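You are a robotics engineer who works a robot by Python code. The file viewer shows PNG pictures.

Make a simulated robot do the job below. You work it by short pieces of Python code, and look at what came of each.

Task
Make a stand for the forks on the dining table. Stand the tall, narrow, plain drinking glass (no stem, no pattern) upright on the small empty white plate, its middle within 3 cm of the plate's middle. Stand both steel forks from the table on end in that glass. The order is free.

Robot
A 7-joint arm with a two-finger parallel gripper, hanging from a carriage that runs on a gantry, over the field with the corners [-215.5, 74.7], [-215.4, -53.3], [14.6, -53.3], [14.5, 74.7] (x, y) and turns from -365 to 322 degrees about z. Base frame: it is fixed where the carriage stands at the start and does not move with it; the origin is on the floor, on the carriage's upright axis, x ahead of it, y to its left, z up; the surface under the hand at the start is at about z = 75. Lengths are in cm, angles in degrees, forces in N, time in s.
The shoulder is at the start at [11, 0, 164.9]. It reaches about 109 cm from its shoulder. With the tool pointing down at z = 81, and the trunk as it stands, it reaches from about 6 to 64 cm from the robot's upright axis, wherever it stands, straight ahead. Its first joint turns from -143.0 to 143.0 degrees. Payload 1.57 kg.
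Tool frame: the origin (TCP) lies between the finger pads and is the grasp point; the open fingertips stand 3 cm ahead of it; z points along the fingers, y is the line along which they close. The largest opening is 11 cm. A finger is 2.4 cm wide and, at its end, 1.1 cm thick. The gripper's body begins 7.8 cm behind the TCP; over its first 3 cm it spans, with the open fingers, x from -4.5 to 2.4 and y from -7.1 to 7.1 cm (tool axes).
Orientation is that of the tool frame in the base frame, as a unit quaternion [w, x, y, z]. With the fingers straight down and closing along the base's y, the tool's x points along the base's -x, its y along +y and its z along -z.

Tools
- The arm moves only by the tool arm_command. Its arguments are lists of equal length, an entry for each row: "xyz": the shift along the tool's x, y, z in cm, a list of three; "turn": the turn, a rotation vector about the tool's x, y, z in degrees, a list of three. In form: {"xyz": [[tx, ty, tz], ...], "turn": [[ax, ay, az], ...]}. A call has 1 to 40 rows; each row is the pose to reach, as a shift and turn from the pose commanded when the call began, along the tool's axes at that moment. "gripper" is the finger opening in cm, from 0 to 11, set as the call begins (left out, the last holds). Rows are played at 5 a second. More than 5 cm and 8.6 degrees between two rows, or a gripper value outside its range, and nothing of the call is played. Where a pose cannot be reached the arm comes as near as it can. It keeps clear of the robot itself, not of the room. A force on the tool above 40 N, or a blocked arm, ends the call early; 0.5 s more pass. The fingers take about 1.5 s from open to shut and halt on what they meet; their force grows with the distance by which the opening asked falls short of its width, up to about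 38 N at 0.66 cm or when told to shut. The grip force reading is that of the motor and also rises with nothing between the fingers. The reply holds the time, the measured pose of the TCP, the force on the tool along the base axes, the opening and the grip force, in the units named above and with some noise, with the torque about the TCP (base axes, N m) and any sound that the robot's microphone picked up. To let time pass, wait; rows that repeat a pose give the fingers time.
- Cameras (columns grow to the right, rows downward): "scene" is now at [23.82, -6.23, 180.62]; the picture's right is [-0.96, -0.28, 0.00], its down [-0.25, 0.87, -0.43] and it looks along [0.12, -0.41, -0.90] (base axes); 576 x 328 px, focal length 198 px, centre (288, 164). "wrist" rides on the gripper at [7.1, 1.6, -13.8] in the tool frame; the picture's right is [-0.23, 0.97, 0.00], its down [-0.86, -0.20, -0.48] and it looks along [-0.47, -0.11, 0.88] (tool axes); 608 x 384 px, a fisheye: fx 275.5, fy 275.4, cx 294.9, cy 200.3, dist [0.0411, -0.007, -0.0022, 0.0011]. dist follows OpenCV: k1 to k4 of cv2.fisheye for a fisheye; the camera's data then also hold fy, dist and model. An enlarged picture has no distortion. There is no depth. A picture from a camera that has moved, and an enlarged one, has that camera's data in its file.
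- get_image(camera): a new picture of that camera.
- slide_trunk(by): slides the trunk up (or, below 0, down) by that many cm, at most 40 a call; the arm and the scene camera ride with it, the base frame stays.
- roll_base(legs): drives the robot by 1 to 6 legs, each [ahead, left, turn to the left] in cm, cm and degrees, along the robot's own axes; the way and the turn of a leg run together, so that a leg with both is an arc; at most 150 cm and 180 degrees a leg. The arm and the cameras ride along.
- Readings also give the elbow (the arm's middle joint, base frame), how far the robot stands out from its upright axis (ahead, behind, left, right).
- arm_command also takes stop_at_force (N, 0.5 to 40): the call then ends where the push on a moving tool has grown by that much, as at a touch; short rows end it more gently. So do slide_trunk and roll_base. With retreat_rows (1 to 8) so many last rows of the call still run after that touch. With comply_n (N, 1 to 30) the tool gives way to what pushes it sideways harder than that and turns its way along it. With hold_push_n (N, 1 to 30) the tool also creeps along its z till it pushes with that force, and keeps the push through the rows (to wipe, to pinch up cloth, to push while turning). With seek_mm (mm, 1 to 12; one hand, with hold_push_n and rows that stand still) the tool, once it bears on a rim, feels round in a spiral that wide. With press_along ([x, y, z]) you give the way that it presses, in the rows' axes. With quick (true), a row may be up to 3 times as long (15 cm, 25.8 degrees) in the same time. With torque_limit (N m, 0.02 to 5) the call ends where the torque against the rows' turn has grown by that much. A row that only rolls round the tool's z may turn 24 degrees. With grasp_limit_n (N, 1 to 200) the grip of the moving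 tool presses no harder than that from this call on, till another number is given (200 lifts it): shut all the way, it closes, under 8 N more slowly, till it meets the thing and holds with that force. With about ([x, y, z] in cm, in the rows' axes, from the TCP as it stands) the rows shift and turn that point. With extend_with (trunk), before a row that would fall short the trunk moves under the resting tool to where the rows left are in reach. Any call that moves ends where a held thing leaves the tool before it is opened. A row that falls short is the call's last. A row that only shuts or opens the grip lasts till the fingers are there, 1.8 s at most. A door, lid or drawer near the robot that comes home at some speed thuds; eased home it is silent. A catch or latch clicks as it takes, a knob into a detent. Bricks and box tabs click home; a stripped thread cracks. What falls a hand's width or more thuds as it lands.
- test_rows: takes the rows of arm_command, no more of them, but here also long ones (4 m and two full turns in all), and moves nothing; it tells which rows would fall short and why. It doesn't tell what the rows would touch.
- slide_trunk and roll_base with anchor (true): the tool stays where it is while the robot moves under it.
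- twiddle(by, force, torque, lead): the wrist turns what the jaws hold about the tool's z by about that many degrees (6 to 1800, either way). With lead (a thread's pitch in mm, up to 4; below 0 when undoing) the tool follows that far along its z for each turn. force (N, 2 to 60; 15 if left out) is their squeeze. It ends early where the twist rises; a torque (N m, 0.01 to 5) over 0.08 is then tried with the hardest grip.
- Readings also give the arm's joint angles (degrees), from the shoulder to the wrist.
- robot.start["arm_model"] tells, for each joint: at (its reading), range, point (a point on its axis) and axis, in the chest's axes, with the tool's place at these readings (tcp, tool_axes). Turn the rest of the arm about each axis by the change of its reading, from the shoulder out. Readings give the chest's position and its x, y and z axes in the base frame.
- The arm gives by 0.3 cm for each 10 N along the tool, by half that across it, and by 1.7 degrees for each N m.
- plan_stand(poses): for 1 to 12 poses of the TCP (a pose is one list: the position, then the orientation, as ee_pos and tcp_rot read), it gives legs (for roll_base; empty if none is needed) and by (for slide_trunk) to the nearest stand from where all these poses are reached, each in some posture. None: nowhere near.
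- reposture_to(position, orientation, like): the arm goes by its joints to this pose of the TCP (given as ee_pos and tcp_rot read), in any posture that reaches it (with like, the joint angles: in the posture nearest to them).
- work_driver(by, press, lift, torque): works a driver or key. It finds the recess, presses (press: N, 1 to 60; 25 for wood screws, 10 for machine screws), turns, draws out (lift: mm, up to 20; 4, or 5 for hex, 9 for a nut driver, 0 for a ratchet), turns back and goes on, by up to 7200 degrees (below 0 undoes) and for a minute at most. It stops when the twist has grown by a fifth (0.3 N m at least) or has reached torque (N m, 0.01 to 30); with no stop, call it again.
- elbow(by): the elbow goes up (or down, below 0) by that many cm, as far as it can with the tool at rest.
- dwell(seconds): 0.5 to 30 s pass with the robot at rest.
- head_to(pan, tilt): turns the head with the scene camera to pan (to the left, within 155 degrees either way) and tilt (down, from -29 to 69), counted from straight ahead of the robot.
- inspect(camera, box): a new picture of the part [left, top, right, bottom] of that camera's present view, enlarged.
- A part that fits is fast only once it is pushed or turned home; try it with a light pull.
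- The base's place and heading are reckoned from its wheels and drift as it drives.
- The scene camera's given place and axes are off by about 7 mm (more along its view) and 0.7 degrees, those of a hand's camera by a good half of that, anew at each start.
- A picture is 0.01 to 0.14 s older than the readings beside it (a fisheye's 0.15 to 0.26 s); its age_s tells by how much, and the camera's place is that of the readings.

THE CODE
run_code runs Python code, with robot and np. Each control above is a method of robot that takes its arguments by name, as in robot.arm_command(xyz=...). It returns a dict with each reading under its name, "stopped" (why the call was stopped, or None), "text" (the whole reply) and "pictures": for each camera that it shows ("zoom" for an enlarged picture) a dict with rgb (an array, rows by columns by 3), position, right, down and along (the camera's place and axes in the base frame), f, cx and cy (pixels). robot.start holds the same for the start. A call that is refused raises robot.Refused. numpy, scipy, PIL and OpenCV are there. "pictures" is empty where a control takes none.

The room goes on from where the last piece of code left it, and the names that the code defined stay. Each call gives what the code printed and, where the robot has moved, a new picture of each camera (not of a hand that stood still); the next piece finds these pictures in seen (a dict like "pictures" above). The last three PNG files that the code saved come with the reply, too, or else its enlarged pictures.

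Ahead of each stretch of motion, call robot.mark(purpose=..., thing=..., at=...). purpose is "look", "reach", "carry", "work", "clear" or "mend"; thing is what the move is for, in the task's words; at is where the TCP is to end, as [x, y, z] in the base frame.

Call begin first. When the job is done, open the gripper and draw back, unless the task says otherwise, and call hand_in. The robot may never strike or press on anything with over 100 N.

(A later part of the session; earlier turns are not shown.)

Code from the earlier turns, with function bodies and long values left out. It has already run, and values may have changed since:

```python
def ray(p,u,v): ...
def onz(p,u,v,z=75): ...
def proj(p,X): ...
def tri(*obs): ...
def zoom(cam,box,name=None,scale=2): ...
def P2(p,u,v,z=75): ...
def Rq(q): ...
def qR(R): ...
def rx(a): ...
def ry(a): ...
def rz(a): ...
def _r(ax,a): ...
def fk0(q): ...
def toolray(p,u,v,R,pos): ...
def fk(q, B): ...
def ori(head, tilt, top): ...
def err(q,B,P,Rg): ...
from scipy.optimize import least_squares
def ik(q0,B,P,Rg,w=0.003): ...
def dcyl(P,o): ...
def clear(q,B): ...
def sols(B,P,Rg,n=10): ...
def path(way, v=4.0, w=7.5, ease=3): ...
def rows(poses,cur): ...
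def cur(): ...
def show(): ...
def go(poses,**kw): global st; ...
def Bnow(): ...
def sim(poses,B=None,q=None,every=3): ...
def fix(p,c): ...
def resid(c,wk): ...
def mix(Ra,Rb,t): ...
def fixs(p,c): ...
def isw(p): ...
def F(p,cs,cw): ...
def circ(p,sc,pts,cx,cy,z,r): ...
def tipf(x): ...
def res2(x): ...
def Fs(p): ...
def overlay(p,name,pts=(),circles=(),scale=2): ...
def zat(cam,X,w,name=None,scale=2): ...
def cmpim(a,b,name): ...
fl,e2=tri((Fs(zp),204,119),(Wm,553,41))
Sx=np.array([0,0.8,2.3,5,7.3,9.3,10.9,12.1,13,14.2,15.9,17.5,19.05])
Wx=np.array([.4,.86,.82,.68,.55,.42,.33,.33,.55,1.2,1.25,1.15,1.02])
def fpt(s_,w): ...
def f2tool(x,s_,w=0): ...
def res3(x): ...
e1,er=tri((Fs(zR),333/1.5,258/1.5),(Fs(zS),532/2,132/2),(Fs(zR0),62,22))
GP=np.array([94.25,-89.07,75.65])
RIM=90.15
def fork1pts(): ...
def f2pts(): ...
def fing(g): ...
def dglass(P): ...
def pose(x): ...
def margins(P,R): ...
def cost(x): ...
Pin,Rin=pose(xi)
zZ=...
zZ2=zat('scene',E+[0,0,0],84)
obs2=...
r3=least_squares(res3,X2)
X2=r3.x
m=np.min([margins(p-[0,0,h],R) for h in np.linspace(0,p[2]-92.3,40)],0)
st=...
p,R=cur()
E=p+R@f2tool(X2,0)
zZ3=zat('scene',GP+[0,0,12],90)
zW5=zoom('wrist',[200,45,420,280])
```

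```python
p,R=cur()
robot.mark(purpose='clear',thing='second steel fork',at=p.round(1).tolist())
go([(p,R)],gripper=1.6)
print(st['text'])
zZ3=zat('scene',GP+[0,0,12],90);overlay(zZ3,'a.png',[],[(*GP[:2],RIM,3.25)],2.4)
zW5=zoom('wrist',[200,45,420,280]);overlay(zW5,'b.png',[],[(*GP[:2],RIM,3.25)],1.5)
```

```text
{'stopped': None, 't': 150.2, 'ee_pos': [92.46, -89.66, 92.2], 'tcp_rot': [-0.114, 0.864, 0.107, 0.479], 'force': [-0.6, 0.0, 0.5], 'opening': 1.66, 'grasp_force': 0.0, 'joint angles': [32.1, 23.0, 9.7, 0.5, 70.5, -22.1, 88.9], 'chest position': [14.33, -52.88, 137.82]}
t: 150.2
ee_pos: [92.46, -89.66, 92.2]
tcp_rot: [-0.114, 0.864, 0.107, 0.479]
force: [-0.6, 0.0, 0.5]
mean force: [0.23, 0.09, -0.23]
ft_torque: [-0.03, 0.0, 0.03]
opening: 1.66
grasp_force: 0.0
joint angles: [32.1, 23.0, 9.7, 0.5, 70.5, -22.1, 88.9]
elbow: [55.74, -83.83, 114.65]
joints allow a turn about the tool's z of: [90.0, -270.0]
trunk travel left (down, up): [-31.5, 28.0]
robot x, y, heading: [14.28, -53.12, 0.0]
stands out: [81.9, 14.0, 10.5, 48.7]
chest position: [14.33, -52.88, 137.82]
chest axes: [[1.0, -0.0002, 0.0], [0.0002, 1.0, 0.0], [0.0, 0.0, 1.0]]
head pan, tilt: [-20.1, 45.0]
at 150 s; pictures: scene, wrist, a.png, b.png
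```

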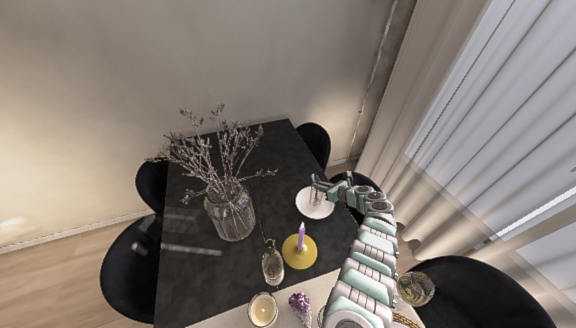

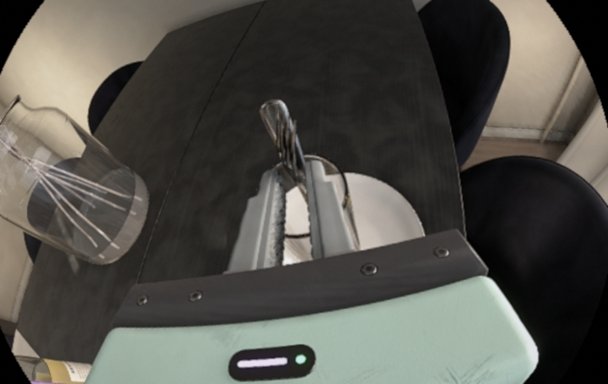

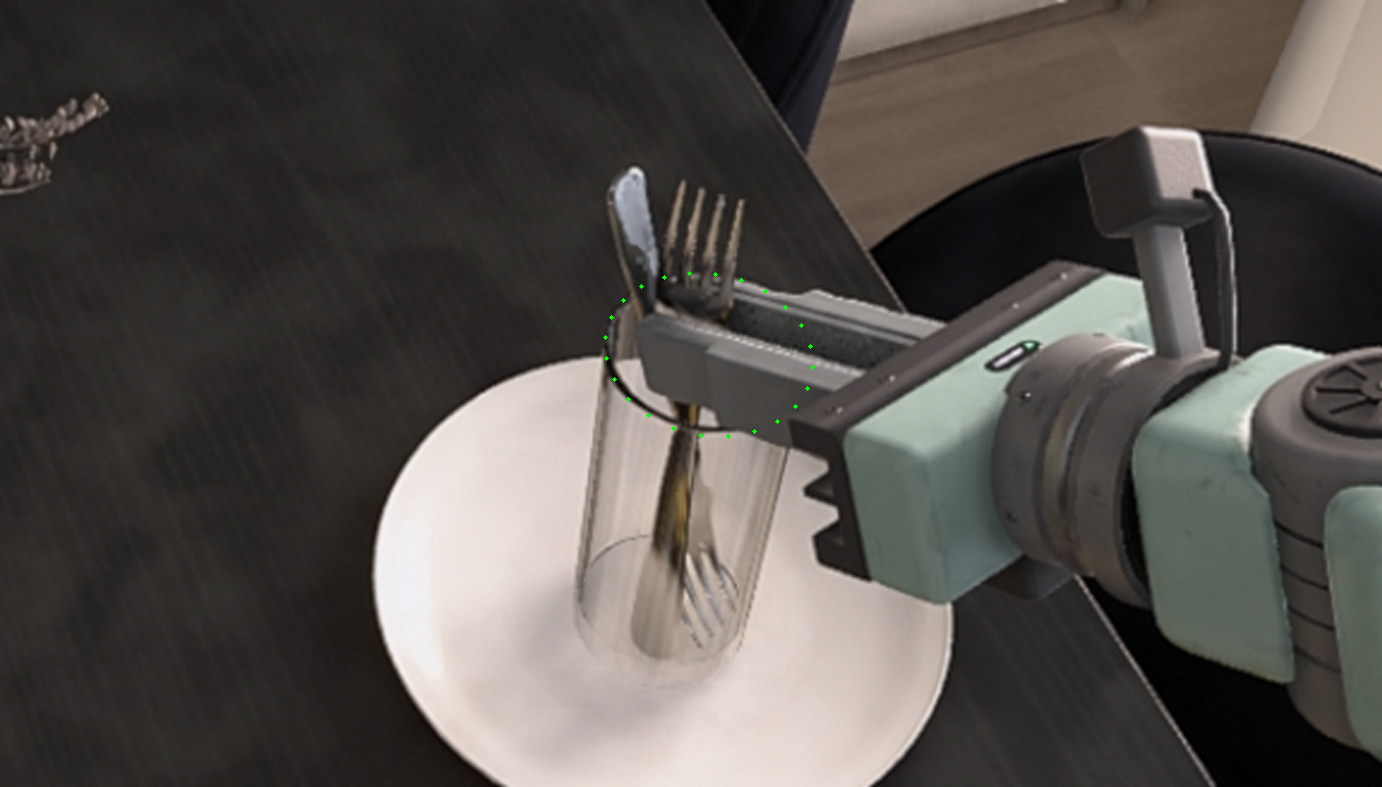

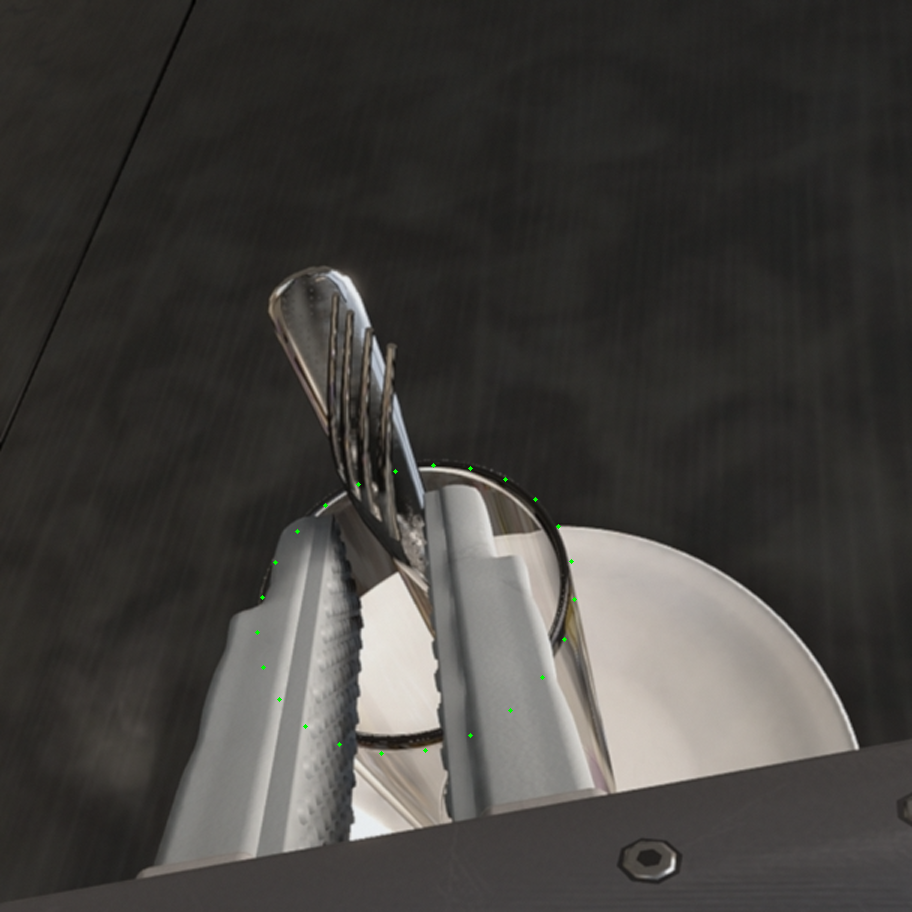

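```python
p,R=cur();hz=R[:,2].copy();hz[2]=0;hz/=np.linalg.norm(hz)
d=-hz*np.cos(np.radians(40))+np.array([0,0,np.sin(np.radians(40))])
p1=p+d*4.5;pe=p+d*20+[0,0,2]
pa=[(p+d*l,R) for l in(.3,.8,1.5,2.3,3.3,4.5)]
pb=path([(p1,R),(pe,R)],v=3,ease=2)
sim(pa+pb)
t=robot.test_rows(**rows(pa+pb,cur()))['text'];print(t)
robot.mark(purpose='clear',thing='second steel fork',at=pe.round(1).tolist())
if t=='every row is in reach':
    go(pa)
    if st['stopped'] is None: go(path([cur(),(pe,R)],v=3,ease=2),gripper=11)
    print(st['text'])
    zZ4=zat('scene',GP+[0,0,10],90);overlay(zZ4,'a.png',[],[(*GP[:2],RIM,3.25),(94.3,-89.05,77.4,9.97)],2.4)
    zW6=zat('wrist',GP+[0,0,10],190,'b.png',2)
```

```text
0 [ 92. -90.  92.] [ 31.  23.  11.   1.  71. -23.  89.] 0.0 [('candle', 12.5), ('wineA', 14.1)]
3 [ 91. -90.  94.] [ 24.  22.  16.   2.  74. -24.  92.] 0.0 [('candle', 12.4), ('wineA', 13.8)]
6 [ 89. -91.  96.] [ 17.  21.  22.   3.  78. -26.  95.] 0.0 [('candle', 12.5), ('wineA', 13.8)]
9 [ 84. -93. 101.] [  9.  20.  31.   4.  86. -29.  99.] 0.0 [('candle', 14.3), ('wineA', 15.6)]
12 [ 79. -95. 106.] [  9.  19.  36.   6.  93. -32. 106.] 0.0 [('wineA', 18.0), ('candle', 18.6)]
13 [ 78. -95. 107.] [ 10.  18.  36.   7.  94. -32. 107.] 0.0 [('wineA', 18.1), ('candle', 19.2)]
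every row is in reach
{'stopped': None, 't': 151.9, 'ee_pos': [89.26, -90.66, 95.25], 'tcp_rot': [-0.114, 0.864, 0.107, 0.479], 'force': [-0.1, 0.4, 0.4], 'opening': 1.66, 'grasp_force': 0.0, 'joint angles': [23.8, 19.5, 17.5, 5.9, 76.3, -25.5, 101.1], 'chest position': [14.23, -53.0, 137.84]}
{'stopped': None, 't': 154.0, 'ee_pos': [78.15, -95.14, 107.02], 'tcp_rot': [-0.113, 0.864, 0.107, 0.48], 'force': [0.2, 0.8, 0.5], 'opening': 10.98, 'grasp_force': 0.0, 'joint angles': [25.0, 16.9, 28.7, 12.0, 93.1, -31.4, 117.4], 'chest position': [14.23, -53.0, 137.84]}
t: 154.0
ee_pos: [78.15, -95.14, 107.02]
tcp_rot: [-0.113, 0.864, 0.107, 0.48]
force: [0.2, 0.8, 0.5]
ft_torque: [-0.01, 0.02, -0.03]
opening: 10.98
grasp_force: 0.0
joint angles: [25.0, 16.9, 28.7, 12.0, 93.1, -31.4, 117.4]
elbow: [42.32, -86.85, 116.17]
joints allow a turn about the tool's z of: [60.0, -290.0]
trunk travel left (down, up): [-31.5, 28.0]
robot x, y, heading: [14.28, -53.12, 0.0]
stands out: [68.8, 14.0, 10.1, 55.4]
chest position: [14.23, -53.0, 137.84]
chest axes: [[1.0, -0.0002, 0.0], [0.0002, 1.0, 0.0], [0.0, 0.0, 1.0]]
head pan, tilt: [-20.1, 45.0]
at 154 s; pictures: scene, wrist, a.png, b.png
```

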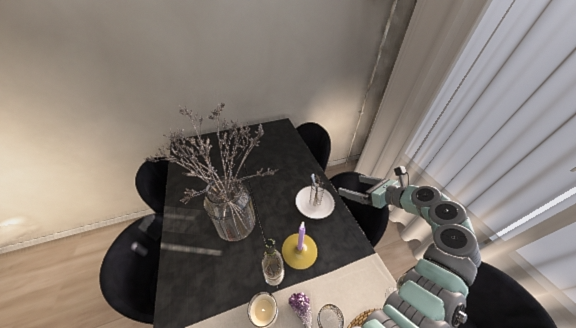

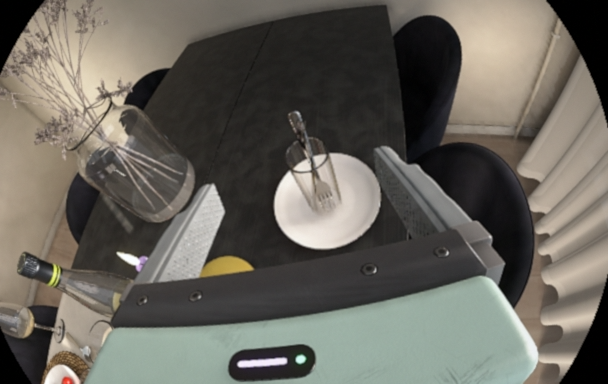

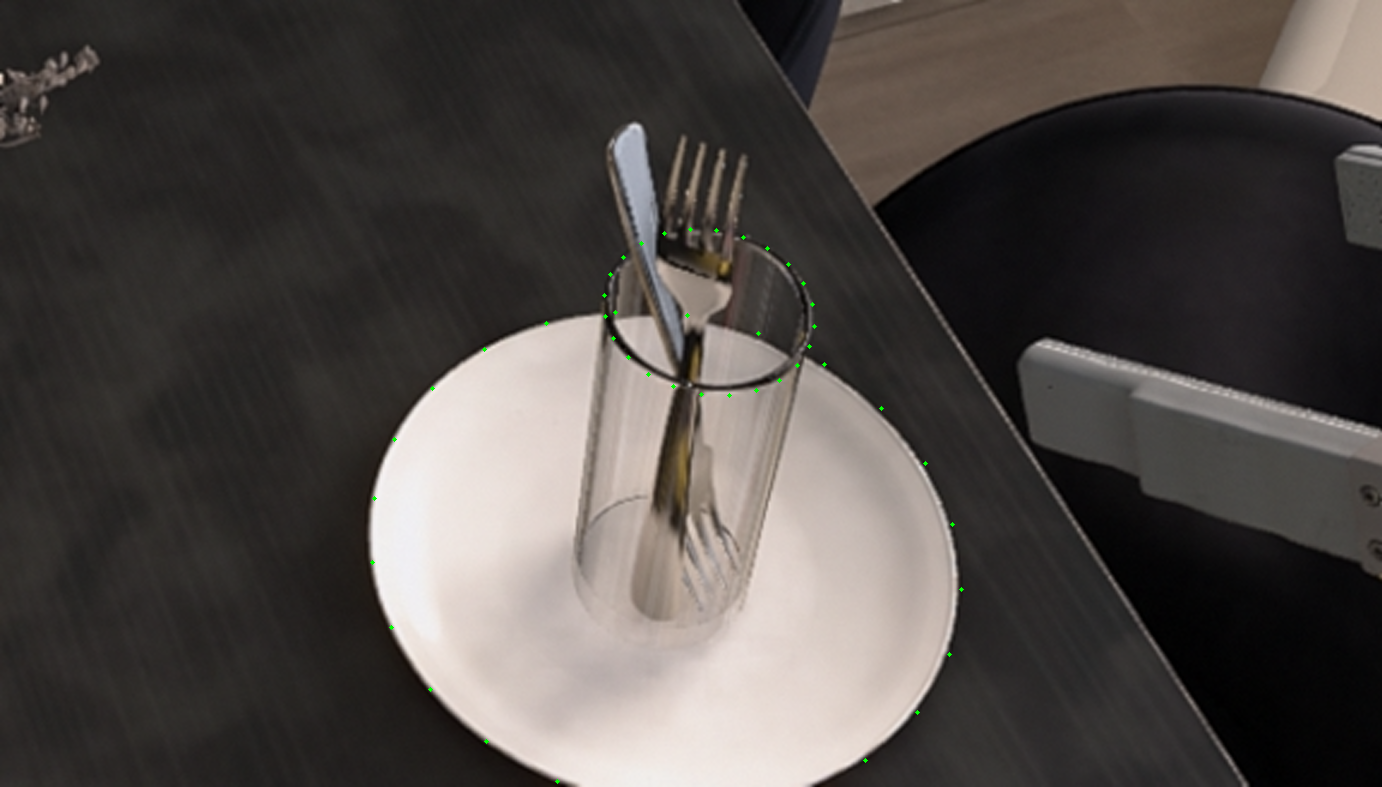

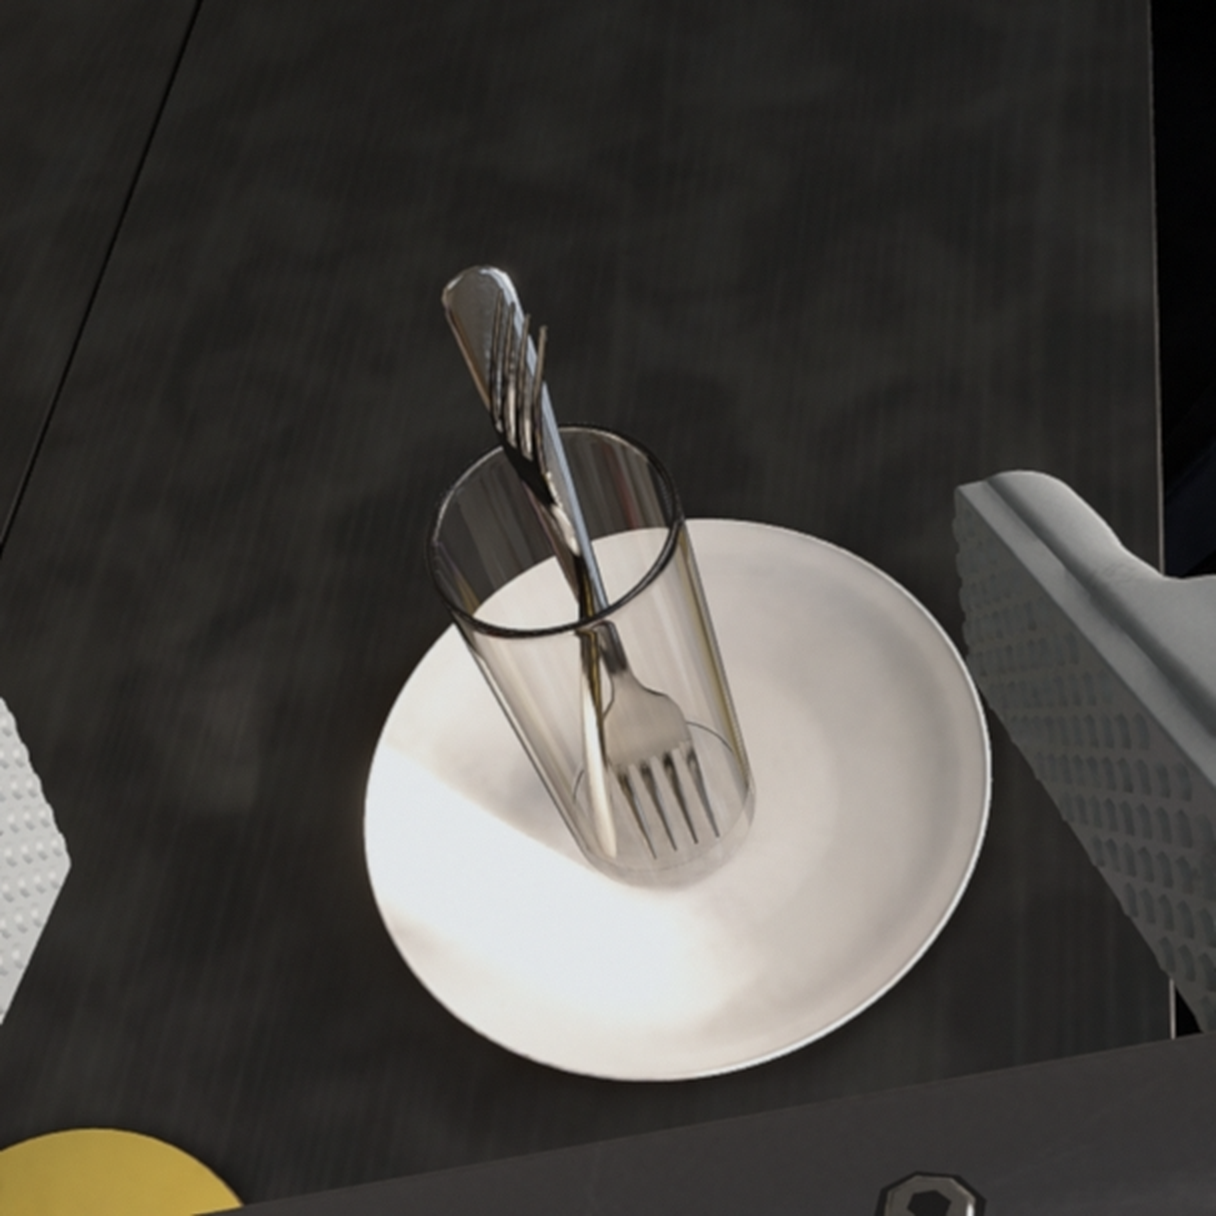

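```python
zf6=Fs(zW6);zs6=Fs(zZ4)
pl=least_squares(lambda g:np.r_[circ(zf6,2,[(363,820),(420,665),(700,518),(880,575),(993,770),(900,980),(660,1081),(440,1000)],*g),circ(zs6,2.4,[(369,530),(432,388),(560,319),(880,410),(957,585),(915,712),(485,741)],*g)],[94,-89,77.4,10]).x
gl=least_squares(lambda g:np.r_[circ(zf6,2,[(426,555),(455,483),(580,423),(655,450),(684,510),(640,590),(530,638),(455,615)],*g),circ(zs6,2.4,[(604,305),(622,260),(765,248),(812,315),(780,376),(720,391),(645,366)],*g)],[94,-89,90,3.2]).x
print('plate',pl,'glass rim',gl,'offset',np.linalg.norm(pl[:2]-gl[:2]))
z7=zoom('scene',[200,190,440,328]);overlay(z7,'a.png',[[69.05,-59.2,105.9],fl],[(45.76,-100.01,75.2,3.8),(45.75,-100,95.7,3.3),(47.99,-72.42,82.73,4.07)])
z8=zoom('wrist',[0,230,150,384],'b.png',1.3)
```

```text
plate [ 94.71 -89.16  76.95   9.96] glass rim [ 94.39 -89.05  90.3    3.21] offset 0.3438609968071062
at 154 s; pictures: a.png, b.png
```

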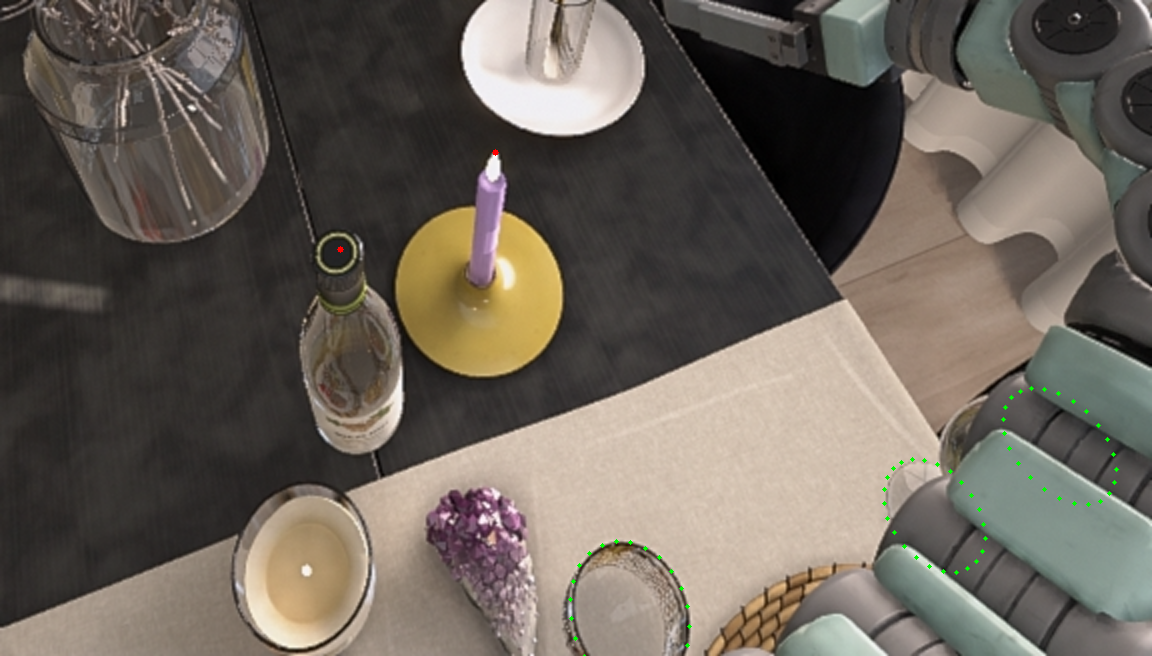

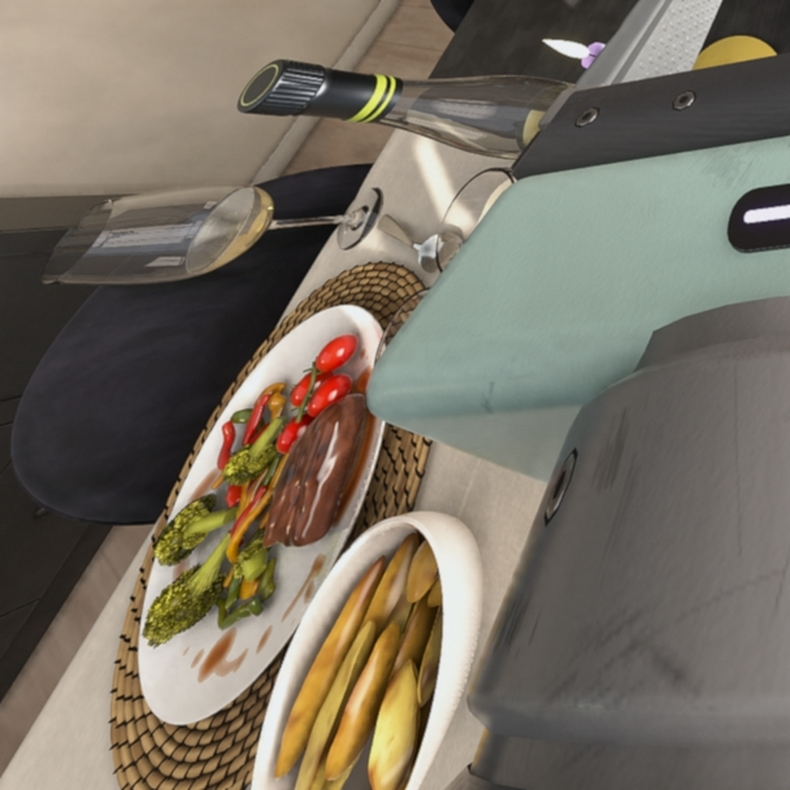

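Request:
hand_in()

```text
Handed in.
```

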